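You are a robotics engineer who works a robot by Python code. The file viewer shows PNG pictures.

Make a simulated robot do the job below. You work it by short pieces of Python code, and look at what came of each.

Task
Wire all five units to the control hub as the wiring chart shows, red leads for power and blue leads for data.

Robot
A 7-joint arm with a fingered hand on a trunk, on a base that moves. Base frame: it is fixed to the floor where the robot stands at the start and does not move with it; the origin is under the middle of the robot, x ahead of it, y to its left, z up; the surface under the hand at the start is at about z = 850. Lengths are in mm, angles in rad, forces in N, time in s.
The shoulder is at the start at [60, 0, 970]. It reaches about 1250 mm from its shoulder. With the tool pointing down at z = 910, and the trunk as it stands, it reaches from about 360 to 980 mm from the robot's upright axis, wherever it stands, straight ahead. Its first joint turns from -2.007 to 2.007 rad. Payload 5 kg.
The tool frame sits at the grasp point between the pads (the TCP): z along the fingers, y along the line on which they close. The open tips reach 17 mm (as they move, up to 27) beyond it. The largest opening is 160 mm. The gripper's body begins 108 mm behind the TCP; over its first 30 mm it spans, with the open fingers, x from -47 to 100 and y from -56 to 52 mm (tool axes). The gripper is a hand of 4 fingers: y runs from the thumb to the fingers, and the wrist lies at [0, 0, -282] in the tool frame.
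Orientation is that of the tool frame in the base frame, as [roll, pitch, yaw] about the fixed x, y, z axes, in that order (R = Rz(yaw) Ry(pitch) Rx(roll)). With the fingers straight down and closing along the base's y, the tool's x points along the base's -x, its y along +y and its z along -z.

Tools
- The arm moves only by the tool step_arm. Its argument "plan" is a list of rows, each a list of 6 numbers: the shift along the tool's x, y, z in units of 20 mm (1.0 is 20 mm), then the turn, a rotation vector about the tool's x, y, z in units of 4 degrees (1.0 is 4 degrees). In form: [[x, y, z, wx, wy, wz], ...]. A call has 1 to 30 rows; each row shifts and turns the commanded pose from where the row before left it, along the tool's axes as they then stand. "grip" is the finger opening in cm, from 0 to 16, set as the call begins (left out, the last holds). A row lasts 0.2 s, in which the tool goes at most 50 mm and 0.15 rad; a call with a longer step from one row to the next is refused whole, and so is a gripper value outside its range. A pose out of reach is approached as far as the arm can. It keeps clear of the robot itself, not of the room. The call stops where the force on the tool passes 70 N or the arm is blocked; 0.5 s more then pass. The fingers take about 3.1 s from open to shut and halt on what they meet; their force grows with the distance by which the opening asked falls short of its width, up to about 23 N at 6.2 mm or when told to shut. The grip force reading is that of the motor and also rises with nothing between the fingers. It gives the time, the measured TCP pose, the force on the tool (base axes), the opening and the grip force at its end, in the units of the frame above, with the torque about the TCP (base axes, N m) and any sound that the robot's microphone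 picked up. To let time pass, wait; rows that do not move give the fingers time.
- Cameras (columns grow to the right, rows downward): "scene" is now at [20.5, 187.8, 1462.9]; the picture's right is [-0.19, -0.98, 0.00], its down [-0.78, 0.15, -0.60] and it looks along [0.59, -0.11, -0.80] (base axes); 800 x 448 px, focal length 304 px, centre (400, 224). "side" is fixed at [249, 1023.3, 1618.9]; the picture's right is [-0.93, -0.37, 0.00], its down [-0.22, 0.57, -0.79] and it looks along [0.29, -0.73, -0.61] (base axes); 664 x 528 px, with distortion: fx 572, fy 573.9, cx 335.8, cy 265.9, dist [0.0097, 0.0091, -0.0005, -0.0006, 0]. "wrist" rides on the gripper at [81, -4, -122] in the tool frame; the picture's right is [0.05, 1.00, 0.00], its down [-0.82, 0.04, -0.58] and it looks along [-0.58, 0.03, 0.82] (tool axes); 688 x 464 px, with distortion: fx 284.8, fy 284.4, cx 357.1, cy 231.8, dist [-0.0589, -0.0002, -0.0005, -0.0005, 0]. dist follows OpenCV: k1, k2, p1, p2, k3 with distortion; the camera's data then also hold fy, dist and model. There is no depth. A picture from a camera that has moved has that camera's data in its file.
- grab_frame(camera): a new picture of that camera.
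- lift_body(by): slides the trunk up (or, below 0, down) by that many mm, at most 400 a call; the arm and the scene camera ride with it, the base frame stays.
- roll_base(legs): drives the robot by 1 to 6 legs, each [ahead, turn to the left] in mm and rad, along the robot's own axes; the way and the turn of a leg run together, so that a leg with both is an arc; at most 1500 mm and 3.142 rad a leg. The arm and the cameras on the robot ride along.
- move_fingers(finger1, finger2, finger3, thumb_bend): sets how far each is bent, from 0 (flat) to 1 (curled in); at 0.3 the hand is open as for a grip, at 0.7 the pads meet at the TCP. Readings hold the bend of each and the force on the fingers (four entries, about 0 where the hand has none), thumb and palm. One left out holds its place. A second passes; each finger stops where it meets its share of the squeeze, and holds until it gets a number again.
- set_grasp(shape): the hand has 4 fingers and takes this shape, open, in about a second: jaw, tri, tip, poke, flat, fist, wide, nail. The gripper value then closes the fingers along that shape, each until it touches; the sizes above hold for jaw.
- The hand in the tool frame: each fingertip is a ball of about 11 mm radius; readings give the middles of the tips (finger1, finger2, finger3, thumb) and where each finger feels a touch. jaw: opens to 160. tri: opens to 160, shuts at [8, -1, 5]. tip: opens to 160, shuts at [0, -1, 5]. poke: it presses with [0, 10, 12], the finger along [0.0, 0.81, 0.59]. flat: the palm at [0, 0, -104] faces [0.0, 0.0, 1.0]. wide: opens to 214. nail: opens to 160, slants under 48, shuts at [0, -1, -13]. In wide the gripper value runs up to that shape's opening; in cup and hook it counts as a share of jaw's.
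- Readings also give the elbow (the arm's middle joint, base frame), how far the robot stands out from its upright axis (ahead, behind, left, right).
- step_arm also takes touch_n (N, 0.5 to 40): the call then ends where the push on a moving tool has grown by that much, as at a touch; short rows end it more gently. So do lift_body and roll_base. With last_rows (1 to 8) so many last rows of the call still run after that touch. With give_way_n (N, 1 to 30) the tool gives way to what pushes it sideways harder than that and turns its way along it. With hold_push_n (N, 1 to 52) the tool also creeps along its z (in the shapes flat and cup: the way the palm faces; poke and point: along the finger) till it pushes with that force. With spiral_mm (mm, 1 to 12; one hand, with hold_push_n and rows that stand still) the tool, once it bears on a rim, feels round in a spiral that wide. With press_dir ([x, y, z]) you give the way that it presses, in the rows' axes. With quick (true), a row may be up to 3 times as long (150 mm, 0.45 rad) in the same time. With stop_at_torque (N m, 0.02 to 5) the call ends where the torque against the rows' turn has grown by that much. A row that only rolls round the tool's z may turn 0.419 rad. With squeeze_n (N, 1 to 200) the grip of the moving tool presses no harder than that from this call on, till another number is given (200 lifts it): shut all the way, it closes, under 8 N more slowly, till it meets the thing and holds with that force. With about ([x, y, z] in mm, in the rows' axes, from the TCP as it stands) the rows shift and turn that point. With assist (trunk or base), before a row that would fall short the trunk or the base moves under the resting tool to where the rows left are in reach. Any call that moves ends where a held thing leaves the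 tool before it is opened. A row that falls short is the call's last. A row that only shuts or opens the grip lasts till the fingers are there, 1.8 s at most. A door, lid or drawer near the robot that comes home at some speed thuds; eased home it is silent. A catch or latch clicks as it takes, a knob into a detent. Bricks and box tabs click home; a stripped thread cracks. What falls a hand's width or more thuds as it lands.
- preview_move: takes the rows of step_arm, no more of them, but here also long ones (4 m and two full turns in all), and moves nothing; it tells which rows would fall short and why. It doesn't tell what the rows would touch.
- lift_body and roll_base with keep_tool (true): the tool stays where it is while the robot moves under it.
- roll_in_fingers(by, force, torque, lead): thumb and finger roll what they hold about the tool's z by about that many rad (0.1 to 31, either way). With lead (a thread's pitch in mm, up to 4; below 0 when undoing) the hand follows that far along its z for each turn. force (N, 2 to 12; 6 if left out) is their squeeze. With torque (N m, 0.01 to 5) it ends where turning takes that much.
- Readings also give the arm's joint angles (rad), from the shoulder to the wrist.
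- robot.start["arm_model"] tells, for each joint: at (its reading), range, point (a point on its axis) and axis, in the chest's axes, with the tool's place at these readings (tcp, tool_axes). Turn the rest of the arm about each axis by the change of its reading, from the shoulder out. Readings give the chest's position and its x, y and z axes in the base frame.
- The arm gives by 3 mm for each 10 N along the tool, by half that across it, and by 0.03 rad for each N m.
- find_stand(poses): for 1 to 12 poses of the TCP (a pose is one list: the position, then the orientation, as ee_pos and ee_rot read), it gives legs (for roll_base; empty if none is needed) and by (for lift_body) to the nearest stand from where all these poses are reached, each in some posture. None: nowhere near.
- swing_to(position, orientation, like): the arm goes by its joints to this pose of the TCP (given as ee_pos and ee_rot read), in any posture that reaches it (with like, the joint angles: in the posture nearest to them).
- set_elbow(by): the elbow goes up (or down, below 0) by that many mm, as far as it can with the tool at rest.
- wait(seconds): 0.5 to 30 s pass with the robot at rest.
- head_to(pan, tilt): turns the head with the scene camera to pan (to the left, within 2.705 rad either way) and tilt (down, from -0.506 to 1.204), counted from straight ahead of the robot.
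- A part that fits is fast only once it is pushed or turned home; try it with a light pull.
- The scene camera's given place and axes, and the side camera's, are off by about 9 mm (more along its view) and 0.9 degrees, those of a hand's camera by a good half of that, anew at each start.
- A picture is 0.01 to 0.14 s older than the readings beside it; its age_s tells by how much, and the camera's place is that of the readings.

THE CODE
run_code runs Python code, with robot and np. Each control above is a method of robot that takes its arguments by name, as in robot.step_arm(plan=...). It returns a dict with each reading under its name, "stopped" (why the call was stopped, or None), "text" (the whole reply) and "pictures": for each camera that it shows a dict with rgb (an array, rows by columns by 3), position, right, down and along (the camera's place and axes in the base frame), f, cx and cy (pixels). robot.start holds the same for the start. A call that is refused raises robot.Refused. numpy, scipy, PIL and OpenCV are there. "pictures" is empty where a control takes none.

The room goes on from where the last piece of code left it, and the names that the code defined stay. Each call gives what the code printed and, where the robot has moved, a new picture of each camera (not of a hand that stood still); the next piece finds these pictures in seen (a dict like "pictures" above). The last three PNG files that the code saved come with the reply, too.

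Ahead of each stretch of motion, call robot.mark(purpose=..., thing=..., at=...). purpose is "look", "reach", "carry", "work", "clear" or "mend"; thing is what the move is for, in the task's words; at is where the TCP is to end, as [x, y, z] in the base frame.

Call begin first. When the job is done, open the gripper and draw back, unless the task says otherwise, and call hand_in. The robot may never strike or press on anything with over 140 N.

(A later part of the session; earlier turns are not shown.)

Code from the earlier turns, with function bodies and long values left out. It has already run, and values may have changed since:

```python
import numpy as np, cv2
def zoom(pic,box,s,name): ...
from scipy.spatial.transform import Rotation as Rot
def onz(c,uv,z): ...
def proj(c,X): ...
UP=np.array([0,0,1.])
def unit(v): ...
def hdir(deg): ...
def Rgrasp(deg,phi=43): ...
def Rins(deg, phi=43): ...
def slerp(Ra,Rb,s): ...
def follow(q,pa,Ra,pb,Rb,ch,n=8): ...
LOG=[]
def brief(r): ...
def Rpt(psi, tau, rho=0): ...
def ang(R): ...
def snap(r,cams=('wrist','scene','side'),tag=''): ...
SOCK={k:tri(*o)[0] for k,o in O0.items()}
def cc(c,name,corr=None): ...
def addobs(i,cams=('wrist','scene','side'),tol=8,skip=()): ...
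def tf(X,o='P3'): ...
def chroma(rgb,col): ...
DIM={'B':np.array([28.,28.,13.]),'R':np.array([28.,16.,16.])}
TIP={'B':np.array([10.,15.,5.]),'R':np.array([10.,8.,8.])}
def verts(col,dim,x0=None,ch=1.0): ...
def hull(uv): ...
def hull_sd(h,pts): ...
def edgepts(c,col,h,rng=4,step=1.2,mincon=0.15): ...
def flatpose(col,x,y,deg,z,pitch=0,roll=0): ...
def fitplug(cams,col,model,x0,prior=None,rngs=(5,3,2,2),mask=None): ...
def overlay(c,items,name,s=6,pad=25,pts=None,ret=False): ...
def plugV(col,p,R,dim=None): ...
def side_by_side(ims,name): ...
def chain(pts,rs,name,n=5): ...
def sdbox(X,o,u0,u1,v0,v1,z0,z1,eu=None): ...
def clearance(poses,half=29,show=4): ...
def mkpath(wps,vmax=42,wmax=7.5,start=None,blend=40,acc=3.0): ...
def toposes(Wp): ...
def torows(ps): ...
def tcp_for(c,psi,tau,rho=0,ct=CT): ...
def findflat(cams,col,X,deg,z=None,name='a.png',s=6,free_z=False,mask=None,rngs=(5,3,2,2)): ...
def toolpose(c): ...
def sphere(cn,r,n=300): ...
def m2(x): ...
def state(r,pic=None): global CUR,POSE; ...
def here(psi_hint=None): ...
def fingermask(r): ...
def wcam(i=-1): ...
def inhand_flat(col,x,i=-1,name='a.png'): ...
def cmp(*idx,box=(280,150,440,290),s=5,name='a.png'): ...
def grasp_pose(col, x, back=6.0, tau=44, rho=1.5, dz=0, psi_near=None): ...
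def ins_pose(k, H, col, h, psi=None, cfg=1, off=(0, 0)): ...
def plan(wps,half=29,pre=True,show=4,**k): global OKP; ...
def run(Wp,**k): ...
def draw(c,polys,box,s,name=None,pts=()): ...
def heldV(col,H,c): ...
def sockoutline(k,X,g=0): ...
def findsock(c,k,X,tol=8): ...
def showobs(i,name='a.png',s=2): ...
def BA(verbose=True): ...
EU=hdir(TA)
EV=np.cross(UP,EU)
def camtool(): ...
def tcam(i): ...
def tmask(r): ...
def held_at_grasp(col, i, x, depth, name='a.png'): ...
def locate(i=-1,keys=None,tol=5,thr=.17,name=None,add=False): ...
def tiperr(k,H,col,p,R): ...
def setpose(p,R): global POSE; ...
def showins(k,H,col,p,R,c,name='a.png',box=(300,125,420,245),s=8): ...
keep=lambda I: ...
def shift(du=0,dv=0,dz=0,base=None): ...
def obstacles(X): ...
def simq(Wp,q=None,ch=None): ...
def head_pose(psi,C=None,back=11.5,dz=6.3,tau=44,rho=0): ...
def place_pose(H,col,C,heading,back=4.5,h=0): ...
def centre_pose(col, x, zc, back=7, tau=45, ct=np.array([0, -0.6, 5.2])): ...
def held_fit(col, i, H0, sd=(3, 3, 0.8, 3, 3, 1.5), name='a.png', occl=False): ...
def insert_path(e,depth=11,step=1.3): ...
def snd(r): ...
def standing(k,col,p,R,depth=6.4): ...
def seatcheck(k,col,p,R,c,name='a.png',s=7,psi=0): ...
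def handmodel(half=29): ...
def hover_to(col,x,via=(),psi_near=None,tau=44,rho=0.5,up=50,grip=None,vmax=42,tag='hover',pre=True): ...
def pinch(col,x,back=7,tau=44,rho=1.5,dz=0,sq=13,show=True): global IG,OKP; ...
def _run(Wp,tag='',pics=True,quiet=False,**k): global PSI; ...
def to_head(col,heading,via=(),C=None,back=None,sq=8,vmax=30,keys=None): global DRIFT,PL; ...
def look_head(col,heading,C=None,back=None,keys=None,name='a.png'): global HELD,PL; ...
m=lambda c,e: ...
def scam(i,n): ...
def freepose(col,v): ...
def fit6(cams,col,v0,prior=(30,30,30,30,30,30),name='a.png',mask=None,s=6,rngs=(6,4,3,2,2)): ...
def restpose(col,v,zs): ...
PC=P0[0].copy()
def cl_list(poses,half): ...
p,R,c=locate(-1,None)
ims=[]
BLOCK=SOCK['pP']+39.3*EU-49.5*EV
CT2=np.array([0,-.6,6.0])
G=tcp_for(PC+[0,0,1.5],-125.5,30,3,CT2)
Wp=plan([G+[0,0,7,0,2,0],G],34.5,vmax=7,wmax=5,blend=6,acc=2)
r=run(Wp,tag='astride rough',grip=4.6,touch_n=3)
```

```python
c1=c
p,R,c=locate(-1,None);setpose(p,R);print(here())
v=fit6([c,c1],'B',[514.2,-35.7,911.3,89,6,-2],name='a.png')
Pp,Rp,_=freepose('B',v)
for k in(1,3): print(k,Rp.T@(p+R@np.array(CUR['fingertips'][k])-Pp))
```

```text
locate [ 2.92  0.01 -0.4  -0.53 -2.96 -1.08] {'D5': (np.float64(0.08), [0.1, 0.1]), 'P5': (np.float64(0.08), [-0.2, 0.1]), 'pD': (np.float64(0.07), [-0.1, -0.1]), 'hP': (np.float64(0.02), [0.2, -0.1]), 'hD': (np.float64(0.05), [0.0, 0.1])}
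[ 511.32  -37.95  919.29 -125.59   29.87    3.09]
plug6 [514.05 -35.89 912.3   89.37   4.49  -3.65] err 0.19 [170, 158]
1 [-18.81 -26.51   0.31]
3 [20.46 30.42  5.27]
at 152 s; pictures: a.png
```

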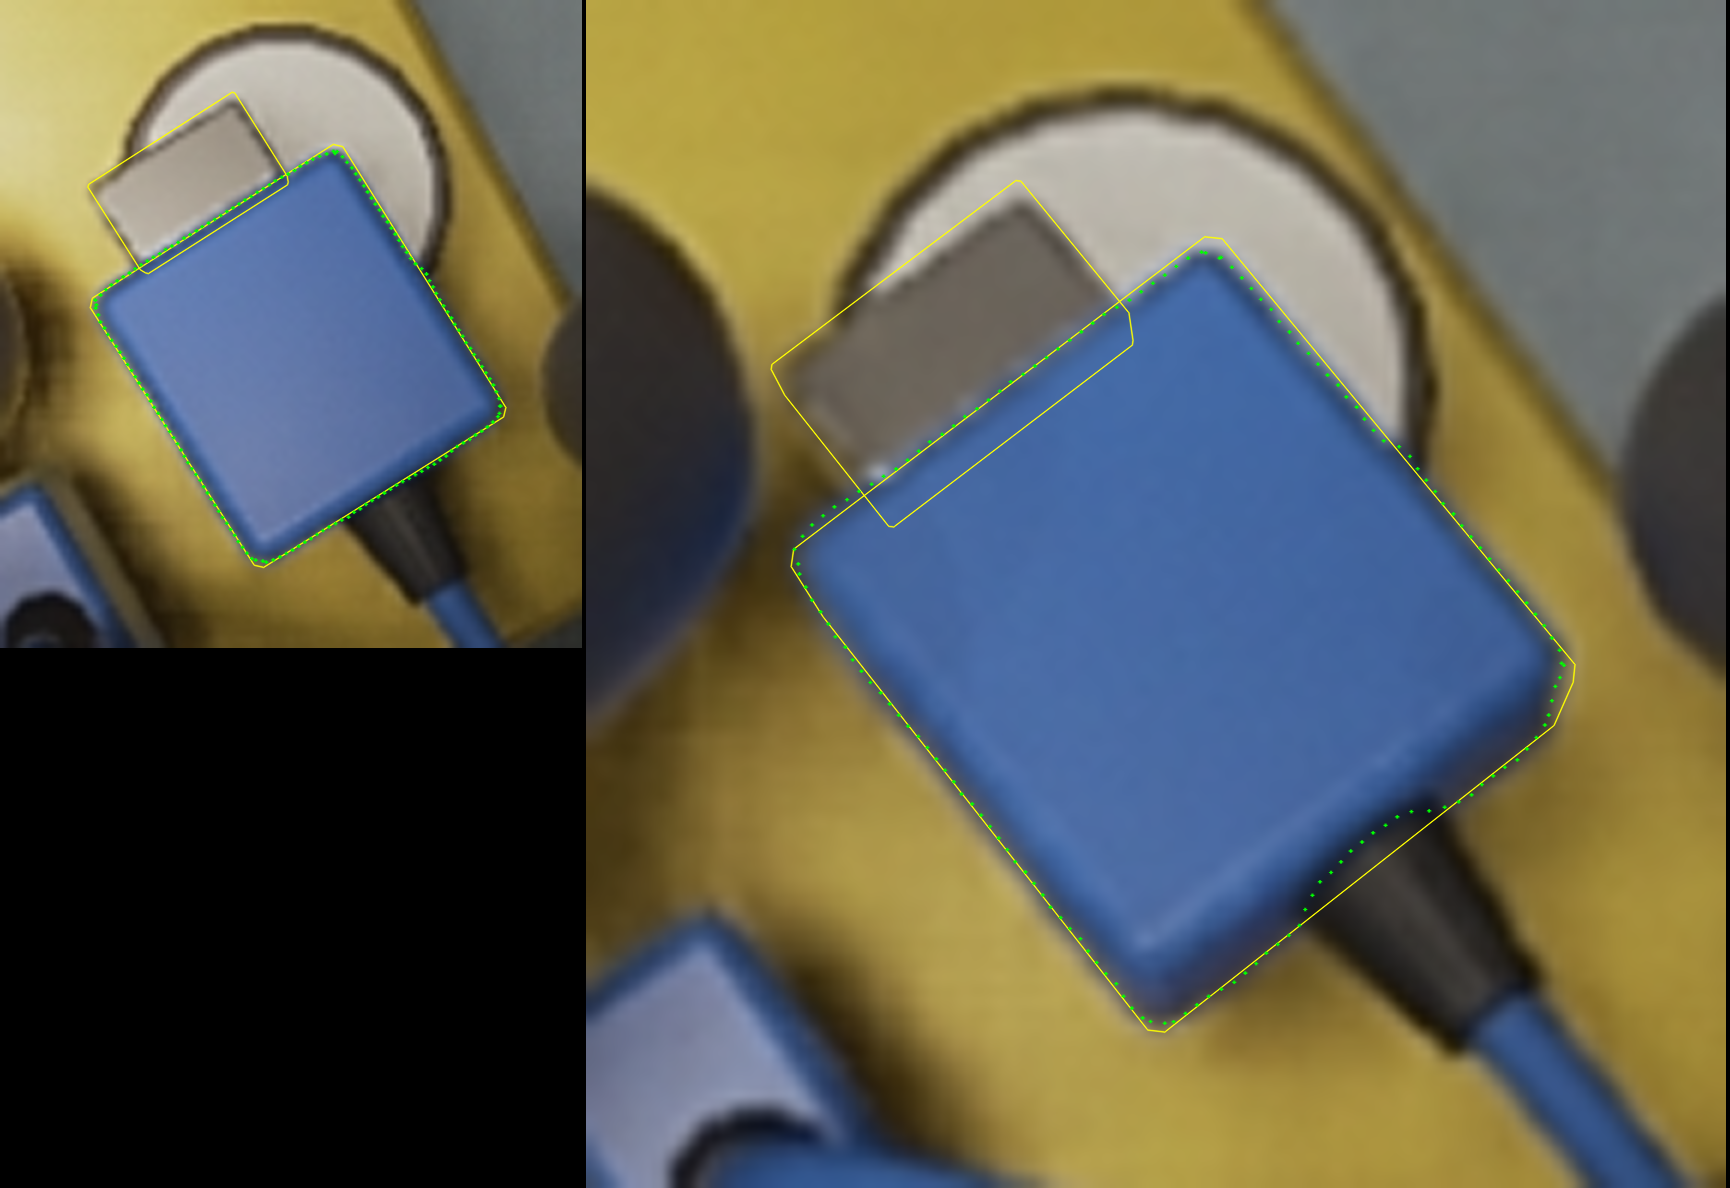

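```python
r=state(robot.move_fingers(finger2=.70,thumb_bend=.70));brief(r);print(r.get('touch'),snd(r))
snap(r,cams=('wrist',),tag='rough pinch');cmp(-2,-1,box=(280,150,440,290),s=5)
```

```text
t 153.7 stop None pos [509.  -36.5 918.2] psi/tau/roll [-125.7   30.     3.3] F [-0.17  0.56  0.02] open 136.0 gf 1.8
  bend [0.03, 0.61, 0.01, 0.67] ff [0.0, 0.5, 0.0, 0.0, 2.9, 0.1] tips [-0.4, 27.9, 9.0] [0.4, -24.5, 7.0] q [0.31 0.16 0.07 1.75 0.53 1.04 0.13]
[None, [-3.3, 18.5, 6.9], None, [-7.6, -19.9, -0.4]] []
at 154 s; pictures: scene, wrist, side, a.png
```

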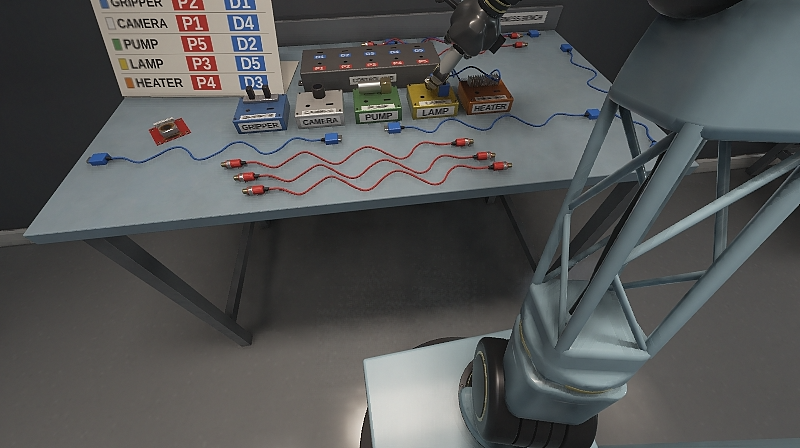

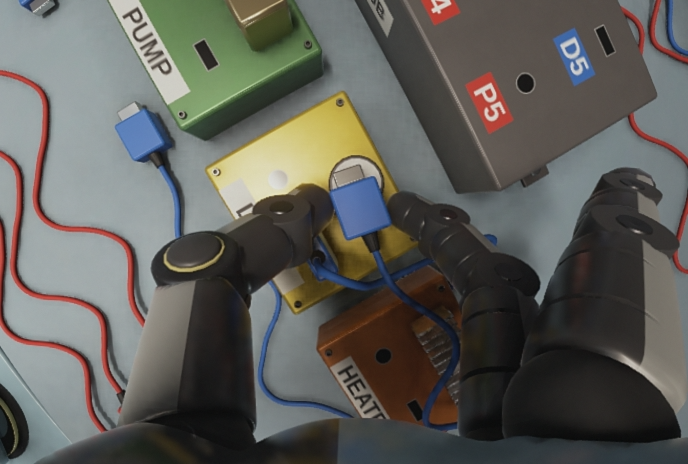

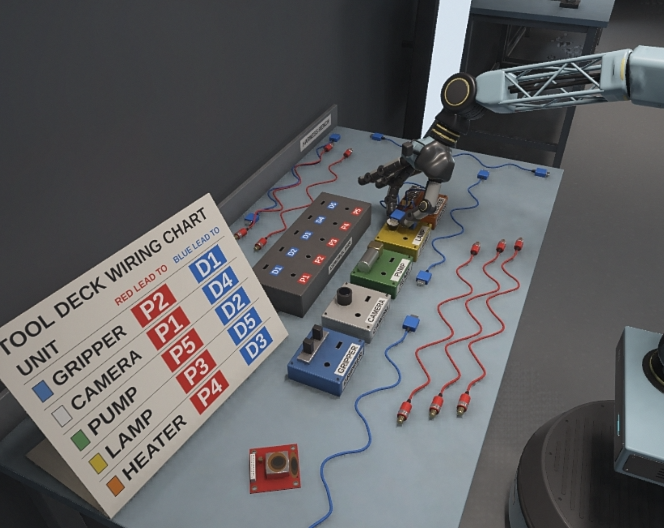

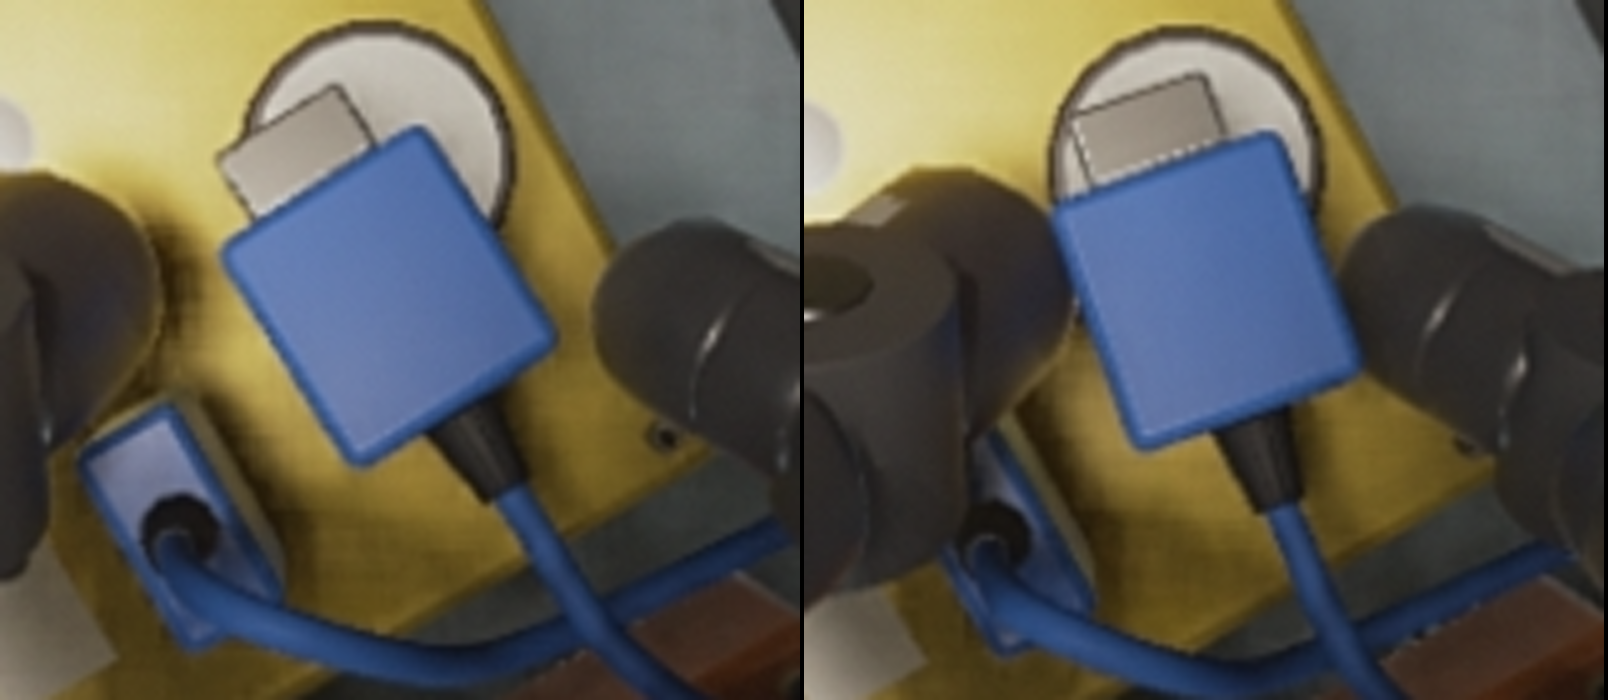

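```python
h=here();OKP=True
d=hdir(58)
Wp=np.array([h,h+np.r_[2*d,0,0,0],h+np.r_[5*d,0,0,0],h+np.r_[9*d,0,0,0],h+np.r_[12*d,0,0,0]])
r=run(Wp,tag='forward on head');print(r.get('touch'))
cmp(-2,-1,box=(280,150,440,290),s=5)
```

```text
t 155.1 stop None pos [516.4 -28.7 918.6] psi/tau/roll [-125.6   30.     3.3] F [-1.3 -1.7  0.9] open 134.4 gf 2.9
  bend [0.02, 0.62, 0.01, 0.67] ff [0.0, 1.7, 0.1, 0.0, 4.3, 0.0] tips [0.5, 25.5, 9.1] [-0.4, -23.0, 6.3] q [0.3  0.18 0.08 1.74 0.52 1.03 0.15]
  miss [ 2.08 -1.98 -1.41 -0.04 -0.   -0.07] []
[None, [-2.3, 16.8, 6.5], None, [0.5, -14.8, 12.8]]
at 155 s; pictures: scene, wrist, side, a.png
```

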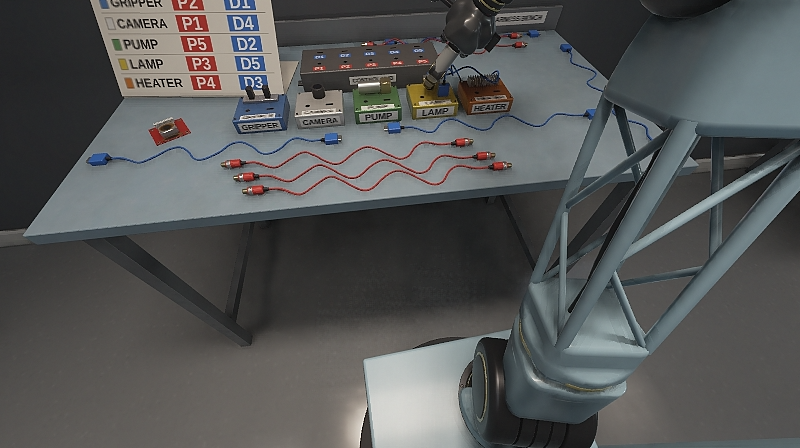

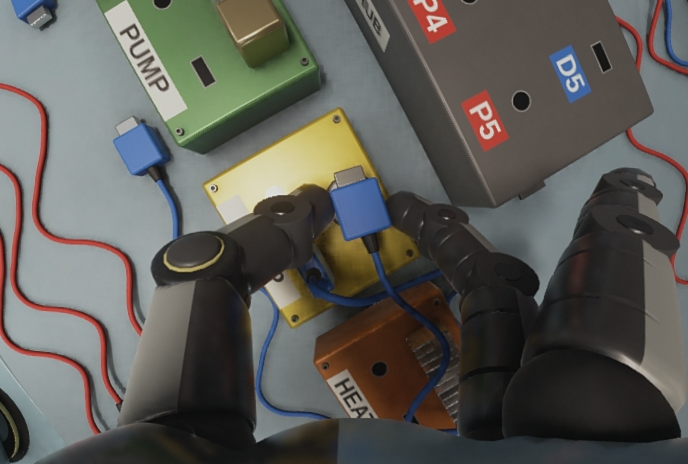

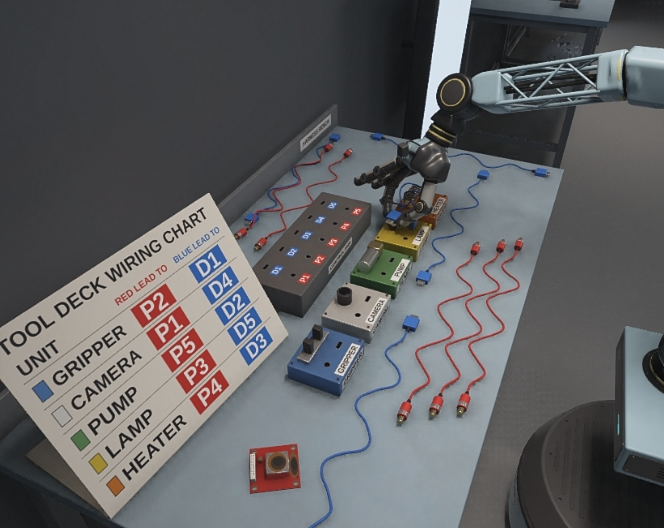

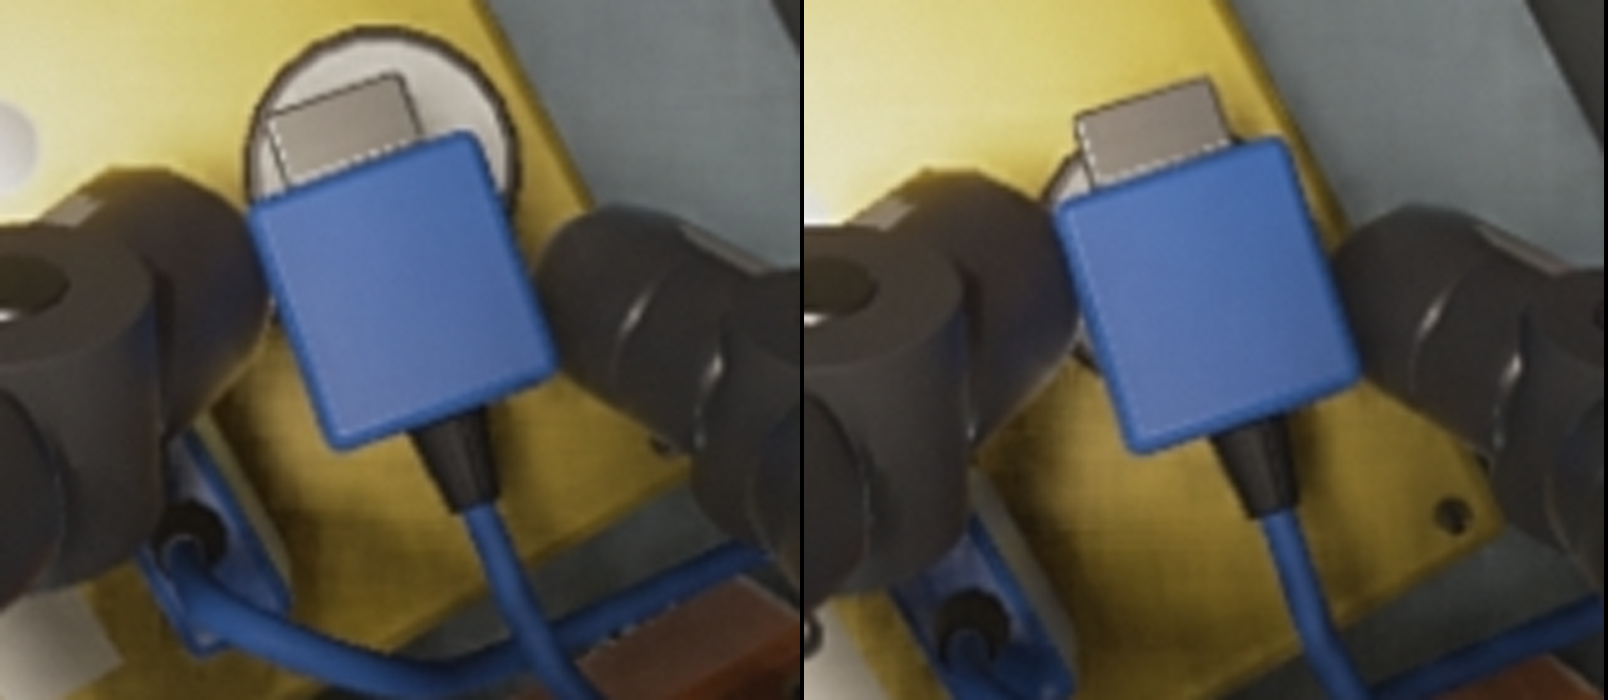

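```python
p,R,c=locate(-1,None);setpose(p,R);print(here())
X=onz(c,(360,207),918)
v=fit6([c],'B',[X[0],X[1],912.5,73,4,0],prior=(30,30,1.5,30,10,5),name='a.png')
Pp,Rp,_=freepose('B',v)
for k in(1,3): print(k,Rp.T@(p+R@np.array(CUR['fingertips'][k])-Pp), Rp.T@(p+R@np.array(CUR['touch'][k])-Pp))
HELD=(R.T@(Pp-p),R.T@Rp);print(HELD)
zoom(LOG[-1]['side'],(370,170,450,250),10,'b.png')
```

```text
locate [ 2.95  2.7  -1.03  0.44 -1.33 -1.61] {'D5': (np.float64(0.1), [0.2, 0.2]), 'P5': (np.float64(0.07), [-0.1, 0.0]), 'pD': (np.float64(0.07), [-0.1, -0.1]), 'hP': (np.float64(0.05), [0.2, -0.0])}
[ 518.41  -30.12  919.95 -125.49   29.95    3.  ]
plug6 [522.17 -28.98 911.98  75.31  11.23   2.64] err 0.10 [169]
1 [ -6.79 -22.56   1.41] [ -7.25 -13.07   1.29]
3 [ 8.22 23.65  1.69] [ 9.89 14.11 -2.39]
(array([-1.34,  1.97,  8.56]), array([[ 0.71, -0.25,  0.66],
       [-0.36, -0.93,  0.03],
       [ 0.61, -0.25, -0.75]]))
at 155 s; pictures: a.png, b.png
```

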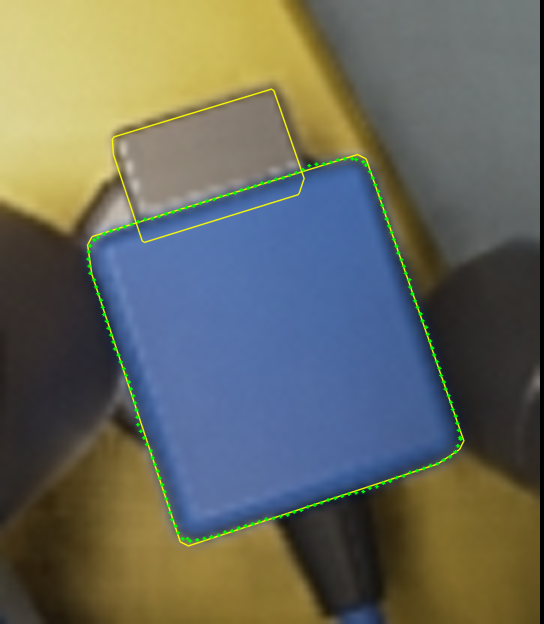

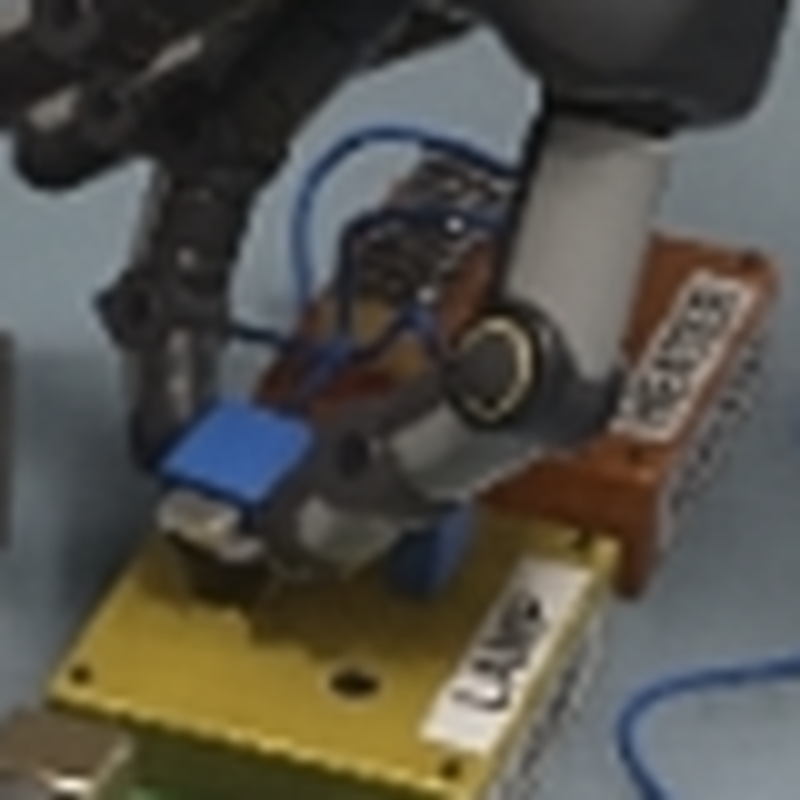

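```python
import types
_obs0=obstacles if '_obs0' not in globals() else _obs0
def obstacles(X):
    o=_obs0(X);z=SOCK['pP'][2]-.5
    o['feat p']=sdbox(X,SOCK['pP'],26.2,52.3,-61.3,13,z,913)
    return o
PL=place_pose(HELD,'B',BLOCK,86.7,back=-5.5);print(PL,cl_list(toposes([PL]),25)[:4])
for tau in(30,34,38):
  for rho in(3,5):
    R_=Rpt(PL[3],tau,rho);Q=np.r_[BLOCK+5.5*EV+7.3*UP-R_@HELD[0],PL[3],tau,rho]
    A=R_@HELD[1];print(tau,rho,'plug ypr',Rot.from_matrix(A).as_euler('ZYX',degrees=True),cl_list(toposes([Q]),25)[:3])
for tau,rho in((45,7),(42,6),(40,5)):
    Q=tcp_for(BLOCK-1.5*EV+7*UP,86.7-182,tau,rho,np.array([0,-.6,5.2]));print(tau,rho,cl_list(toposes([Q]),26)[:4])
```

```text
[ 524.87   90.35  926.56 -114.28   41.39    1.46] [(np.float64(-2.2), 'hub', 'f3'), (np.float64(1.1), 'feat p', 'f2'), (np.float64(19.9), 'unit p', 'nail'), (np.float64(49.0), 'unit l', 'f2')]
30 3 plug ypr [86.51 11.18  2.63] [(np.float64(2.5), 'feat p', 'f2'), (np.float64(9.1), 'hub', 'f3'), (np.float64(20.1), 'unit p', 'nail')]
30 5 plug ypr [86.13 11.89  0.72] [(np.float64(3.1), 'feat p', 'f2'), (np.float64(13.3), 'hub', 'f3'), (np.float64(19.0), 'unit p', 'nail')]
34 3 plug ypr [86.49  7.45  1.19] [(np.float64(2.5), 'feat p', 'f2'), (np.float64(6.6), 'hub', 'f3'), (np.float64(20.0), 'unit p', 'nail')]
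34 5 plug ypr [86.23  8.15 -0.7 ] [(np.float64(3.0), 'feat p', 'f2'), (np.float64(10.9), 'hub', 'f3'), (np.float64(19.0), 'unit p', 'nail')]
38 3 plug ypr [86.56  3.71 -0.23] [(np.float64(2.4), 'feat p', 'f2'), (np.float64(4.1), 'hub', 'f3'), (np.float64(20.1), 'unit p', 'nail')]
38 5 plug ypr [86.43  4.42 -2.11] [(np.float64(3.0), 'feat p', 'f2'), (np.float64(8.4), 'hub', 'f3'), (np.float64(19.0), 'unit p', 'nail')]
45 7 [(np.float64(1.0), 'feat p', 'thumb'), (np.float64(4.9), 'hub', 'f3'), (np.float64(14.7), 'unit p', 'nail'), (np.float64(43.8), 'unit l', 'thumb')]
42 6 [(np.float64(1.2), 'feat p', 'thumb'), (np.float64(4.6), 'hub', 'f3'), (np.float64(15.1), 'unit p', 'nail'), (np.float64(45.5), 'unit l', 'thumb')]
40 5 [(np.float64(1.4), 'feat p', 'thumb'), (np.float64(3.6), 'hub', 'f3'), (np.float64(15.5), 'unit p', 'nail'), (np.float64(46.8), 'unit l', 'thumb')]
at 155 s; pictures: none, as the robot has not moved
```

```python
R_=Rpt(-114.3,38,4.5);Q=np.r_[BLOCK+5.5*EV+7.0*UP-R_@HELD[0],-114.3,38,4.5];h=here()
Wp=plan([h+[0,3,22,0,0,0],Q+np.r_[-25*EV+30*UP,0,0,0],Q+np.r_[16*EV+22*UP,0,0,0],Q+np.r_[0*EV+7*UP,0,0,0]],25,vmax=22,wmax=5,blend=14,acc=3)
robot.mark(purpose='mend',thing='blue lead',at=Q[:3].round().tolist())
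r=run(Wp,tag='over block');print(r.get('touch'))
p,R,c=locate(-1,None);setpose(p,R);print(here(),Q-here())
HELD=held_fit('B',-1,HELD)
```

```text
clear: head/thumb 2.2@0, head/f2 6.5@0, plug lD/thumb 7.1@0, feat p/thumb 8.4@11
11 rows; every row is in reach
t 157.8 stop None pos [523.3  94.1 934.3] psi/tau/roll [-114.2   38.     4.5] F [-0.9  0.8  0.7] open 134.9 gf 1.5
  bend [0.02, 0.62, 0.01, 0.67] ff [0.0, 1.5, 0.0, 0.0, 1.5, 0.1] tips [0.5, 25.5, 9.1] [-0.4, -23.0, 6.3] q [ 0.24  0.18  0.17  1.75  0.68  1.01 -0.  ]
  miss [-1.    3.71 -0.12  0.08  0.02  0.02] []
[None, [-1.8, 16.7, 7.5], None, [3.0, -11.7, 7.6]]
locate [ 1.53  1.73  0.52 -0.06 -0.7  -0.67] {'D2': (np.float64(0.09), [0.0, -0.0]), 'D3': (np.float64(0.09), [0.1, 0.4]), 'P2': (np.float64(0.07), [-0.1, 0.1]), 'P3': (np.float64(0.07), [-0.0, -0.0]), 'P4': (np.float64(0.07), [0.1, -0.1]), 'cD': (np.float64(0.04), [-0.0, -0.1]), 'pP': (np.float64(0.13), [-0.3, 0.4]), 'lP': (np.float64(0.05), [0.1, -0.1])}
[ 524.43   92.46  933.94 -114.19   38.01    4.49] [ 0.26 -1.55 -6.54 -0.11 -0.01  0.01]
fit [-0.12  0.01  0.06  0.9  -1.84 -0.09] held [-1.39  2.01  8.44] axis [ 0.72 -0.33  0.62] err 0.09 169
at 158 s; pictures: scene, wrist, side, a.png
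```

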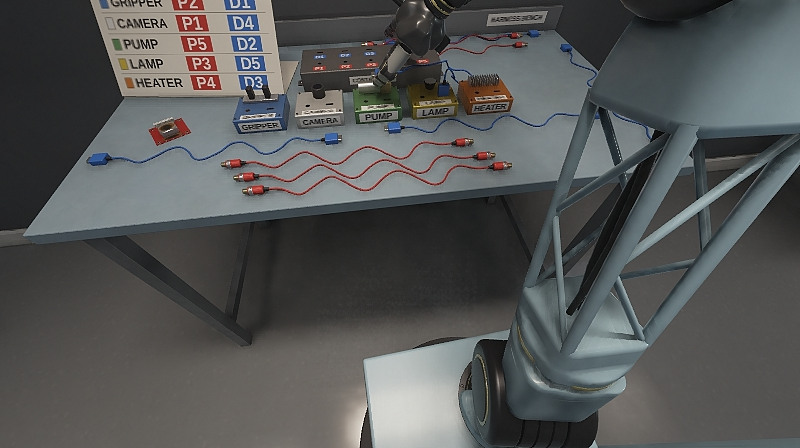

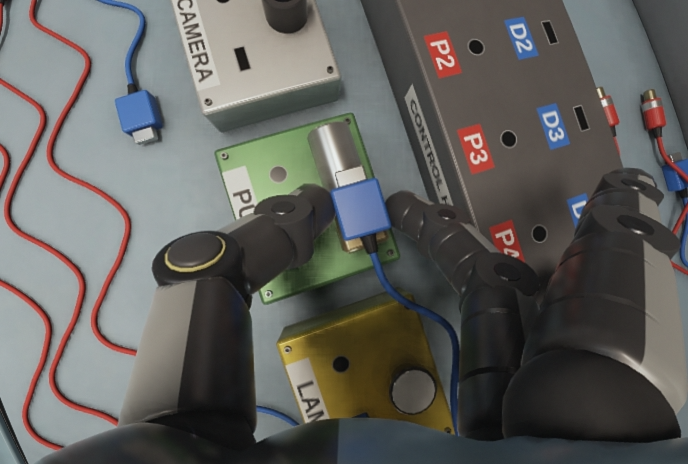

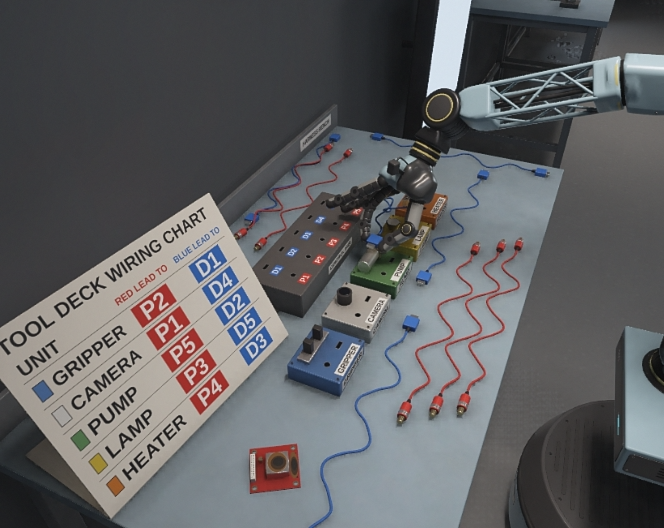

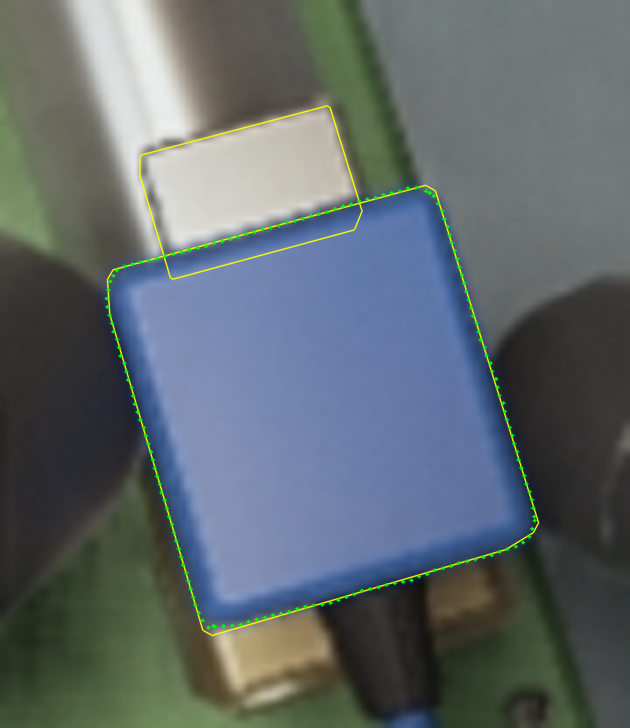

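```python
h=here();d=Q-h;d[3:]=0;OKP=True
Wp=np.array([h,h+d*[1,1,.4,0,0,0],h+d*[1,1,.75,0,0,0]]+[h+d+[0,0,-k*1.0,0,0,0] for k in range(0,4)])
r=run(Wp,pics=False,touch_n=1.5);print(r.get('touch'))
snap(r,cams=('wrist',),tag='on block')
r=state(robot.step_arm(plan=[[0]*6]*2,grip=3.4));brief(r);print(snd(r))
snap(r,tag='released on block')
cmp(-3,-2,-1,box=(290,140,430,300),s=4)
```

```text
t 159.8 stop stopped in row 6: the force on the tool changed by as much as was asked; the commanded pose now lies on the row's line, as far along as the tool got pos [525.8  91.7 925.3] psi/tau/roll [-114.3   37.8    4.6] F [-0.6  0.4  0.4] open 134.4 gf 2.4
  bend [0.03, 0.62, 0.01, 0.67] ff [0.0, 1.2, 0.1, 0.1, 2.4, 0.1] tips [0.2, 25.0, 9.1] [-0.4, -23.0, 6.3] q [ 0.24  0.18  0.17  1.76  0.69  1.   -0.01]
  miss [-0.99  1.87  2.66  0.02 -0.02  0.01] []
[None, [-1.6, 16.4, 7.6], None, [-0.1, -12.7, 10.2]]
t 161.7 stop None pos [524.3  93.1 926.6] psi/tau/roll [-114.3   37.8    4.6] F [-0.37 -0.03  0.11] open 34.7 gf 0.1
  bend [0.03, 0.61, 0.01, 0.61] ff [0.0, 0.0, 0.0, 0.1, 0.1, 0.0] tips [0.4, 27.8, 6.4] [-0.1, -29.7, 4.8] q [ 0.24  0.18  0.17  1.76  0.69  1.   -0.01]
[]
at 162 s; pictures: scene, wrist, side, a.png
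```

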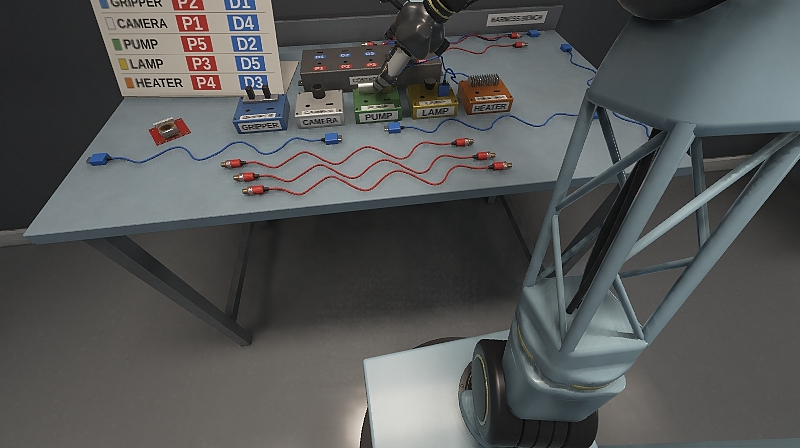

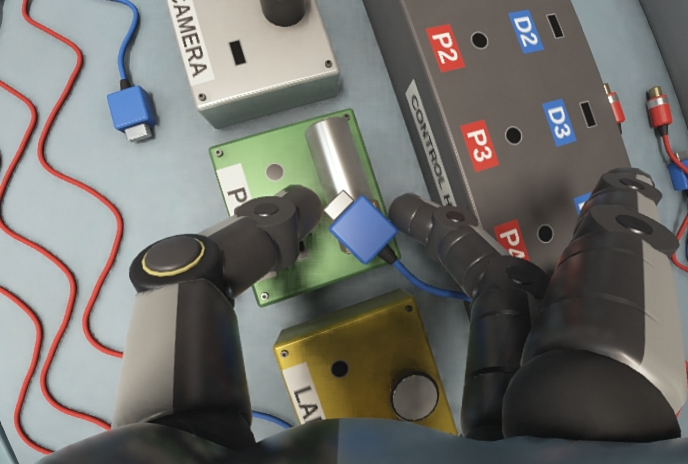

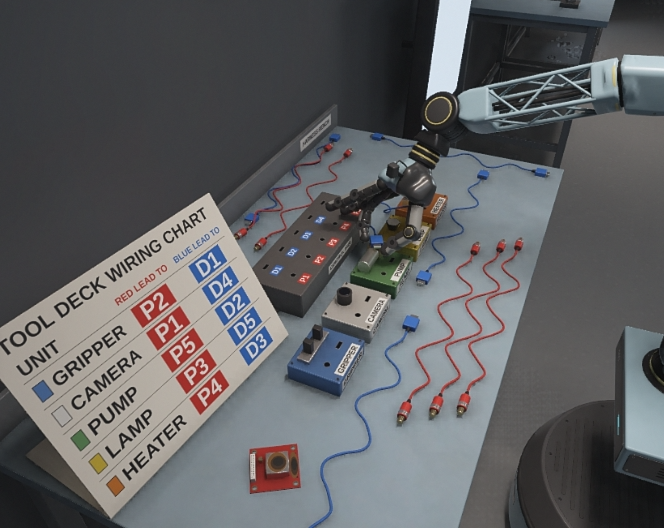

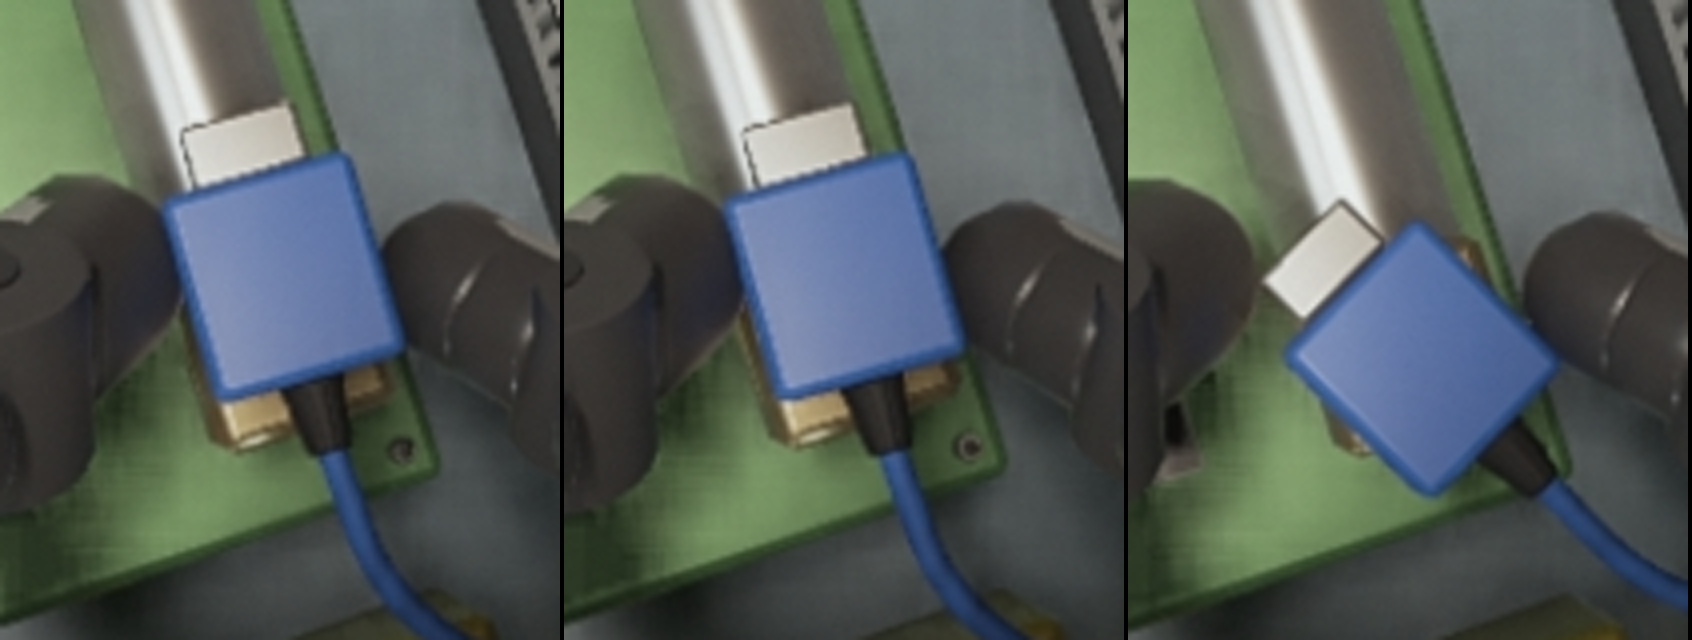

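```python
snap(CUR,cams=('wrist','side'),tag='settled')
p,R,c=locate(-1,None);setpose(p,R);print(here())
X=onz(c,(363.5,229.5),925)
w,E,e=fitplug([c],'B',lambda v:restpose('B',v,913),[X[0],X[1],113,0,0],prior=np.array([30,30,30,8,4.]),rngs=(6,4,3,2,2))
P0=restpose('B',w,913);print(w,P0[0],e,tf(P0[0],'pP'))
v=fit6([c],'B',[*P0[0],*w[2:]],name=None)
overlay(c,plugV('B',*P0),'a.png',6,20,E[0])
for tau,rho in((45,7),(44,6),(42,5),(44,4)):
    Q=tcp_for(P0[0]-7*hdir(w[2])+.5*UP,w[2]-180-2,tau,rho,np.array([0,-.6,5.2]));print(tau,rho,Q,cl_list(toposes([Q]),25)[:4])
zoom(LOG[-1]['side'],(340,195,420,275),10,'b.png')
```

```text
locate [ 0.38  1.18 -0.99  1.64 -0.81 -1.01] {'D2': (np.float64(0.1), [0.0, -0.1]), 'D3': (np.float64(0.1), [0.0, 0.3]), 'P2': (np.float64(0.07), [-0.1, 0.1]), 'P3': (np.float64(0.08), [0.1, 0.0]), 'P4': (np.float64(0.08), [0.1, -0.0]), 'cD': (np.float64(0.05), [-0.0, -0.1]), 'pP': (np.float64(0.13), [-0.1, 0.4]), 'lP': (np.float64(0.04), [0.1, -0.1])}
[ 525.61   92.3   927.34 -114.2    37.98    4.51]
[527.01  84.11 113.97   3.6   -1.63] [527.01  84.11 920.47] 0.11522619452084015 [ 38.11 -53.68 920.47]
plug6 [526.92  84.19 920.73 114.08   2.35  -1.9 ] err 0.10 [169]
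45 7 [531.36  74.36 924.69 -68.03  45.     7.  ] [(np.float64(0.8), 'feat p', 'thumb'), (np.float64(5.9), 'hub', 'f3'), (np.float64(15.8), 'unit p', 'nail'), (np.float64(29.7), 'unit l', 'thumb')]
44 6 [531.39  74.44 924.75 -68.03  44.     6.  ] [(np.float64(1.0), 'feat p', 'thumb'), (np.float64(4.3), 'hub', 'f3'), (np.float64(16.2), 'unit p', 'nail'), (np.float64(30.4), 'unit l', 'thumb')]
42 5 [531.39  74.58 924.87 -68.03  42.     5.  ] [(np.float64(1.3), 'feat p', 'thumb'), (np.float64(3.4), 'hub', 'f3'), (np.float64(16.6), 'unit p', 'nail'), (np.float64(31.4), 'unit l', 'thumb')]
44 4 [531.52  74.49 924.74 -68.03  44.     4.  ] [(np.float64(0.0), 'hub', 'f3'), (np.float64(1.5), 'feat p', 'thumb'), (np.float64(17.2), 'unit p', 'nail'), (np.float64(31.6), 'unit l', 'thumb')]
at 162 s; pictures: a.png, b.png
```

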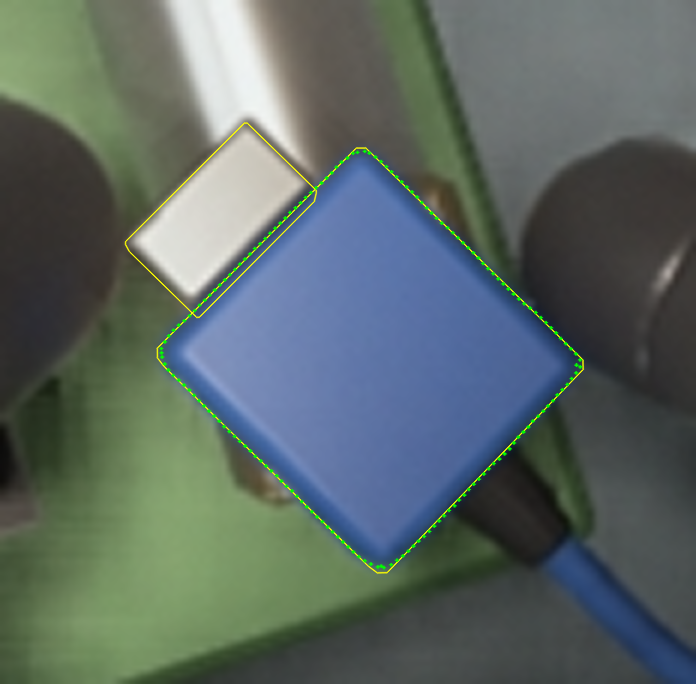

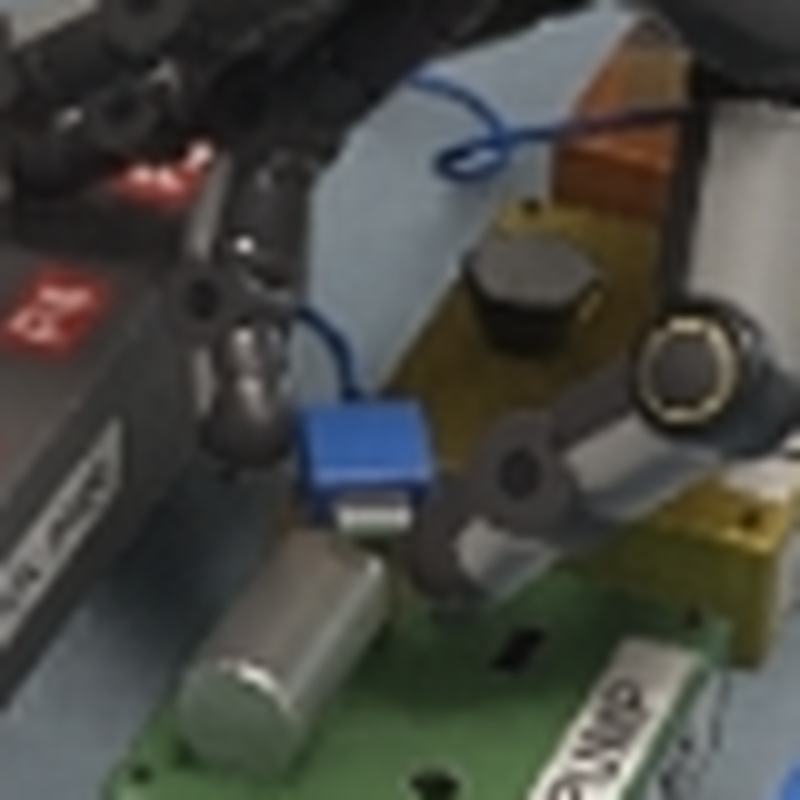

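```python
def plugclear(poses,half,Pp,Rp,col='B'):
    N,Pn,Rs=handmodel(half);best={}
    for i,(p,R) in enumerate(poses):
        X=(p+Pn@R.T-Pp)@Rp;L=DIM[col][0]/2
        def box(c,e): q=np.abs(X-c)-e;return np.linalg.norm(np.maximum(q,0),axis=1)+np.minimum(q.max(1),0)
        d=np.minimum(box(np.zeros(3),DIM[col]/2),box(np.array([L+TIP[col][0]/2,0,0]),TIP[col]/2))-Rs;j=d.argmin()
        if N[j] not in best or d[j]<best[N[j]][0]: best[N[j]]=(round(d[j],1),i)
    print('to plug',best)
Q=tcp_for(P0[0]-7*hdir(w[2])+.6*UP,w[2]-180-2.3,42.5,5.5,np.array([0,-.6,5.2]));h=here()
M=(h+Q)/2+[0,0,4,0,0,0]
Wp=plan([M,Q],32,vmax=9,wmax=7,blend=8,acc=2);plugclear(toposes(Wp),32,P0[0],P0[1])
plugclear(toposes(Wp),34,P0[0],P0[1])
```

```text
clear: hub/f3 4.3@8, feat p/thumb 6.0@6, feat p/f2 7.8@0, unit p/nail 15.8@8
8 rows; every row is in reach
to plug {'f2': (np.float64(1.8), 0), 'thumb': (np.float64(0.7), 3)}
to plug {'f2': (np.float64(3.2), 0), 'thumb': (np.float64(2.7), 3)}
at 162 s; pictures: scene, wrist, side
```

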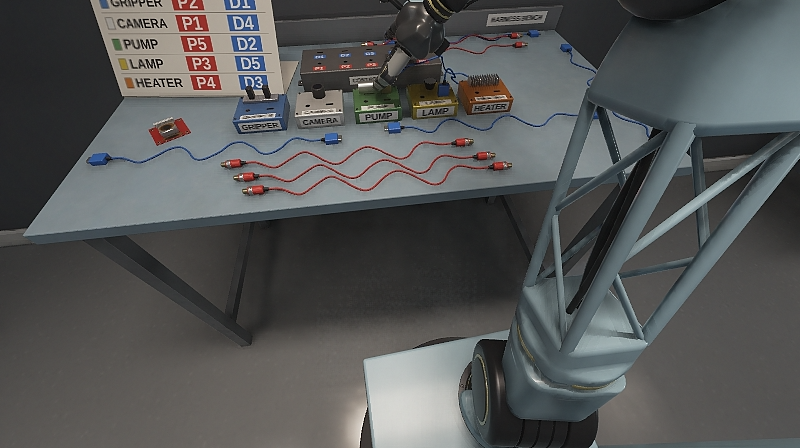

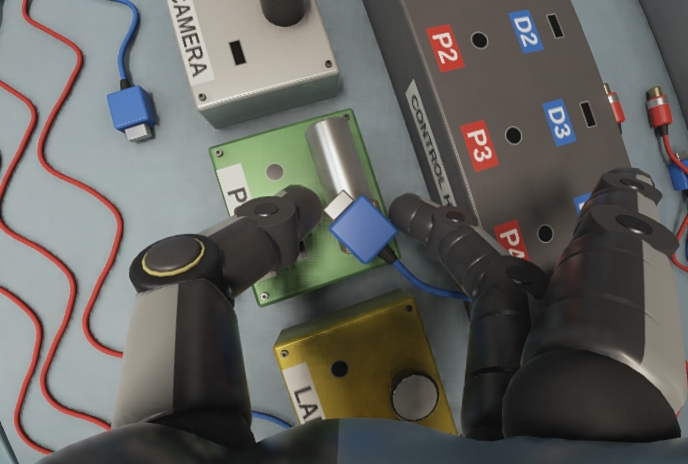

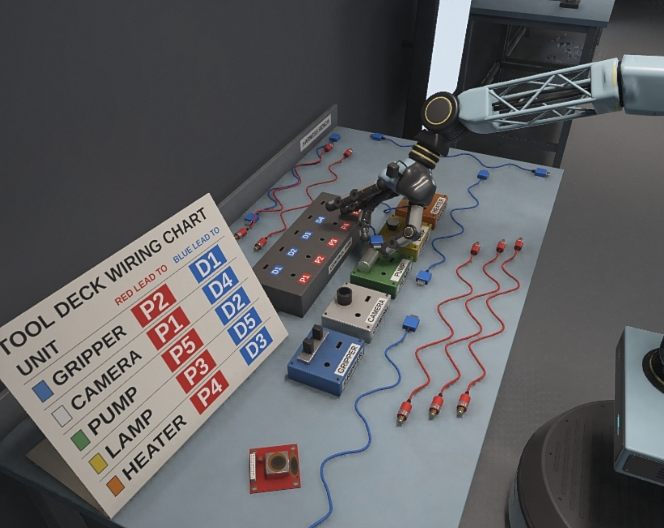

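```python
robot.mark(purpose='reach',thing='blue lead',at=Q[:3].round().tolist())
r=run(Wp,tag='astride block',grip=4.8)
p,R,c=locate(-1,None);setpose(p,R);print(here(),Q-here())
w,E,e=fitplug([c],'B',lambda v:restpose('B',v,913),w,prior=np.array([30,30,30,4,3.]),rngs=(6,4,3,2,2),mask=fingermask(r))
P0=restpose('B',w,913);print(w,P0[0],e);overlay(c,plugV('B',*P0),'a.png',6,30,E[0])
for k in(1,3): print(k,P0[1].T@(p+R@np.array(CUR['fingertips'][k])-P0[0]))
```

```text
t 163.6 stop None pos [532.6  72.3 924.5] psi/tau/roll [-68.2  42.2   5.7] F [0.4 0.1 0.3] open 47.2 gf 0.0
  bend [0.02, 0.58, 0.01, 0.58] ff [0.1, 0.0, 0.1, 0.0, 0.0, 0.1] tips [0.0, 33.5, 5.3] [-0.2, -37.1, 4.3] q [ 0.32  0.5   0.26  1.35  0.57  1.59 -0.57]
  miss [ 0.52 -1.77 -1.54 -0.02 -0.16  0.17] []
locate [ 0.14  0.54 -1.15 -1.26 -0.28 -0.67] {'D1': (np.float64(0.09), [0.0, 0.2]), 'P1': (np.float64(0.1), [-0.2, -0.0]), 'P2': (np.float64(0.07), [0.1, -0.1]), 'P3': (np.float64(0.16), [0.1, 0.1]), 'cD': (np.float64(0.05), [-0.0, -0.0]), 'pP': (np.float64(0.03), [0.0, 0.0])}
[532.18  71.97 924.45 -68.31  42.27   5.66] [-0.81  2.57  0.5  -0.02  0.23 -0.16]
[526.61  84.75 115.18  -9.34  -2.76] [526.61  84.75 921.96] 0.3272088748502087
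1 [-11.96 -33.62   2.27]
3 [-9.57 36.86 -1.18]
at 164 s; pictures: scene, wrist, side, a.png
```

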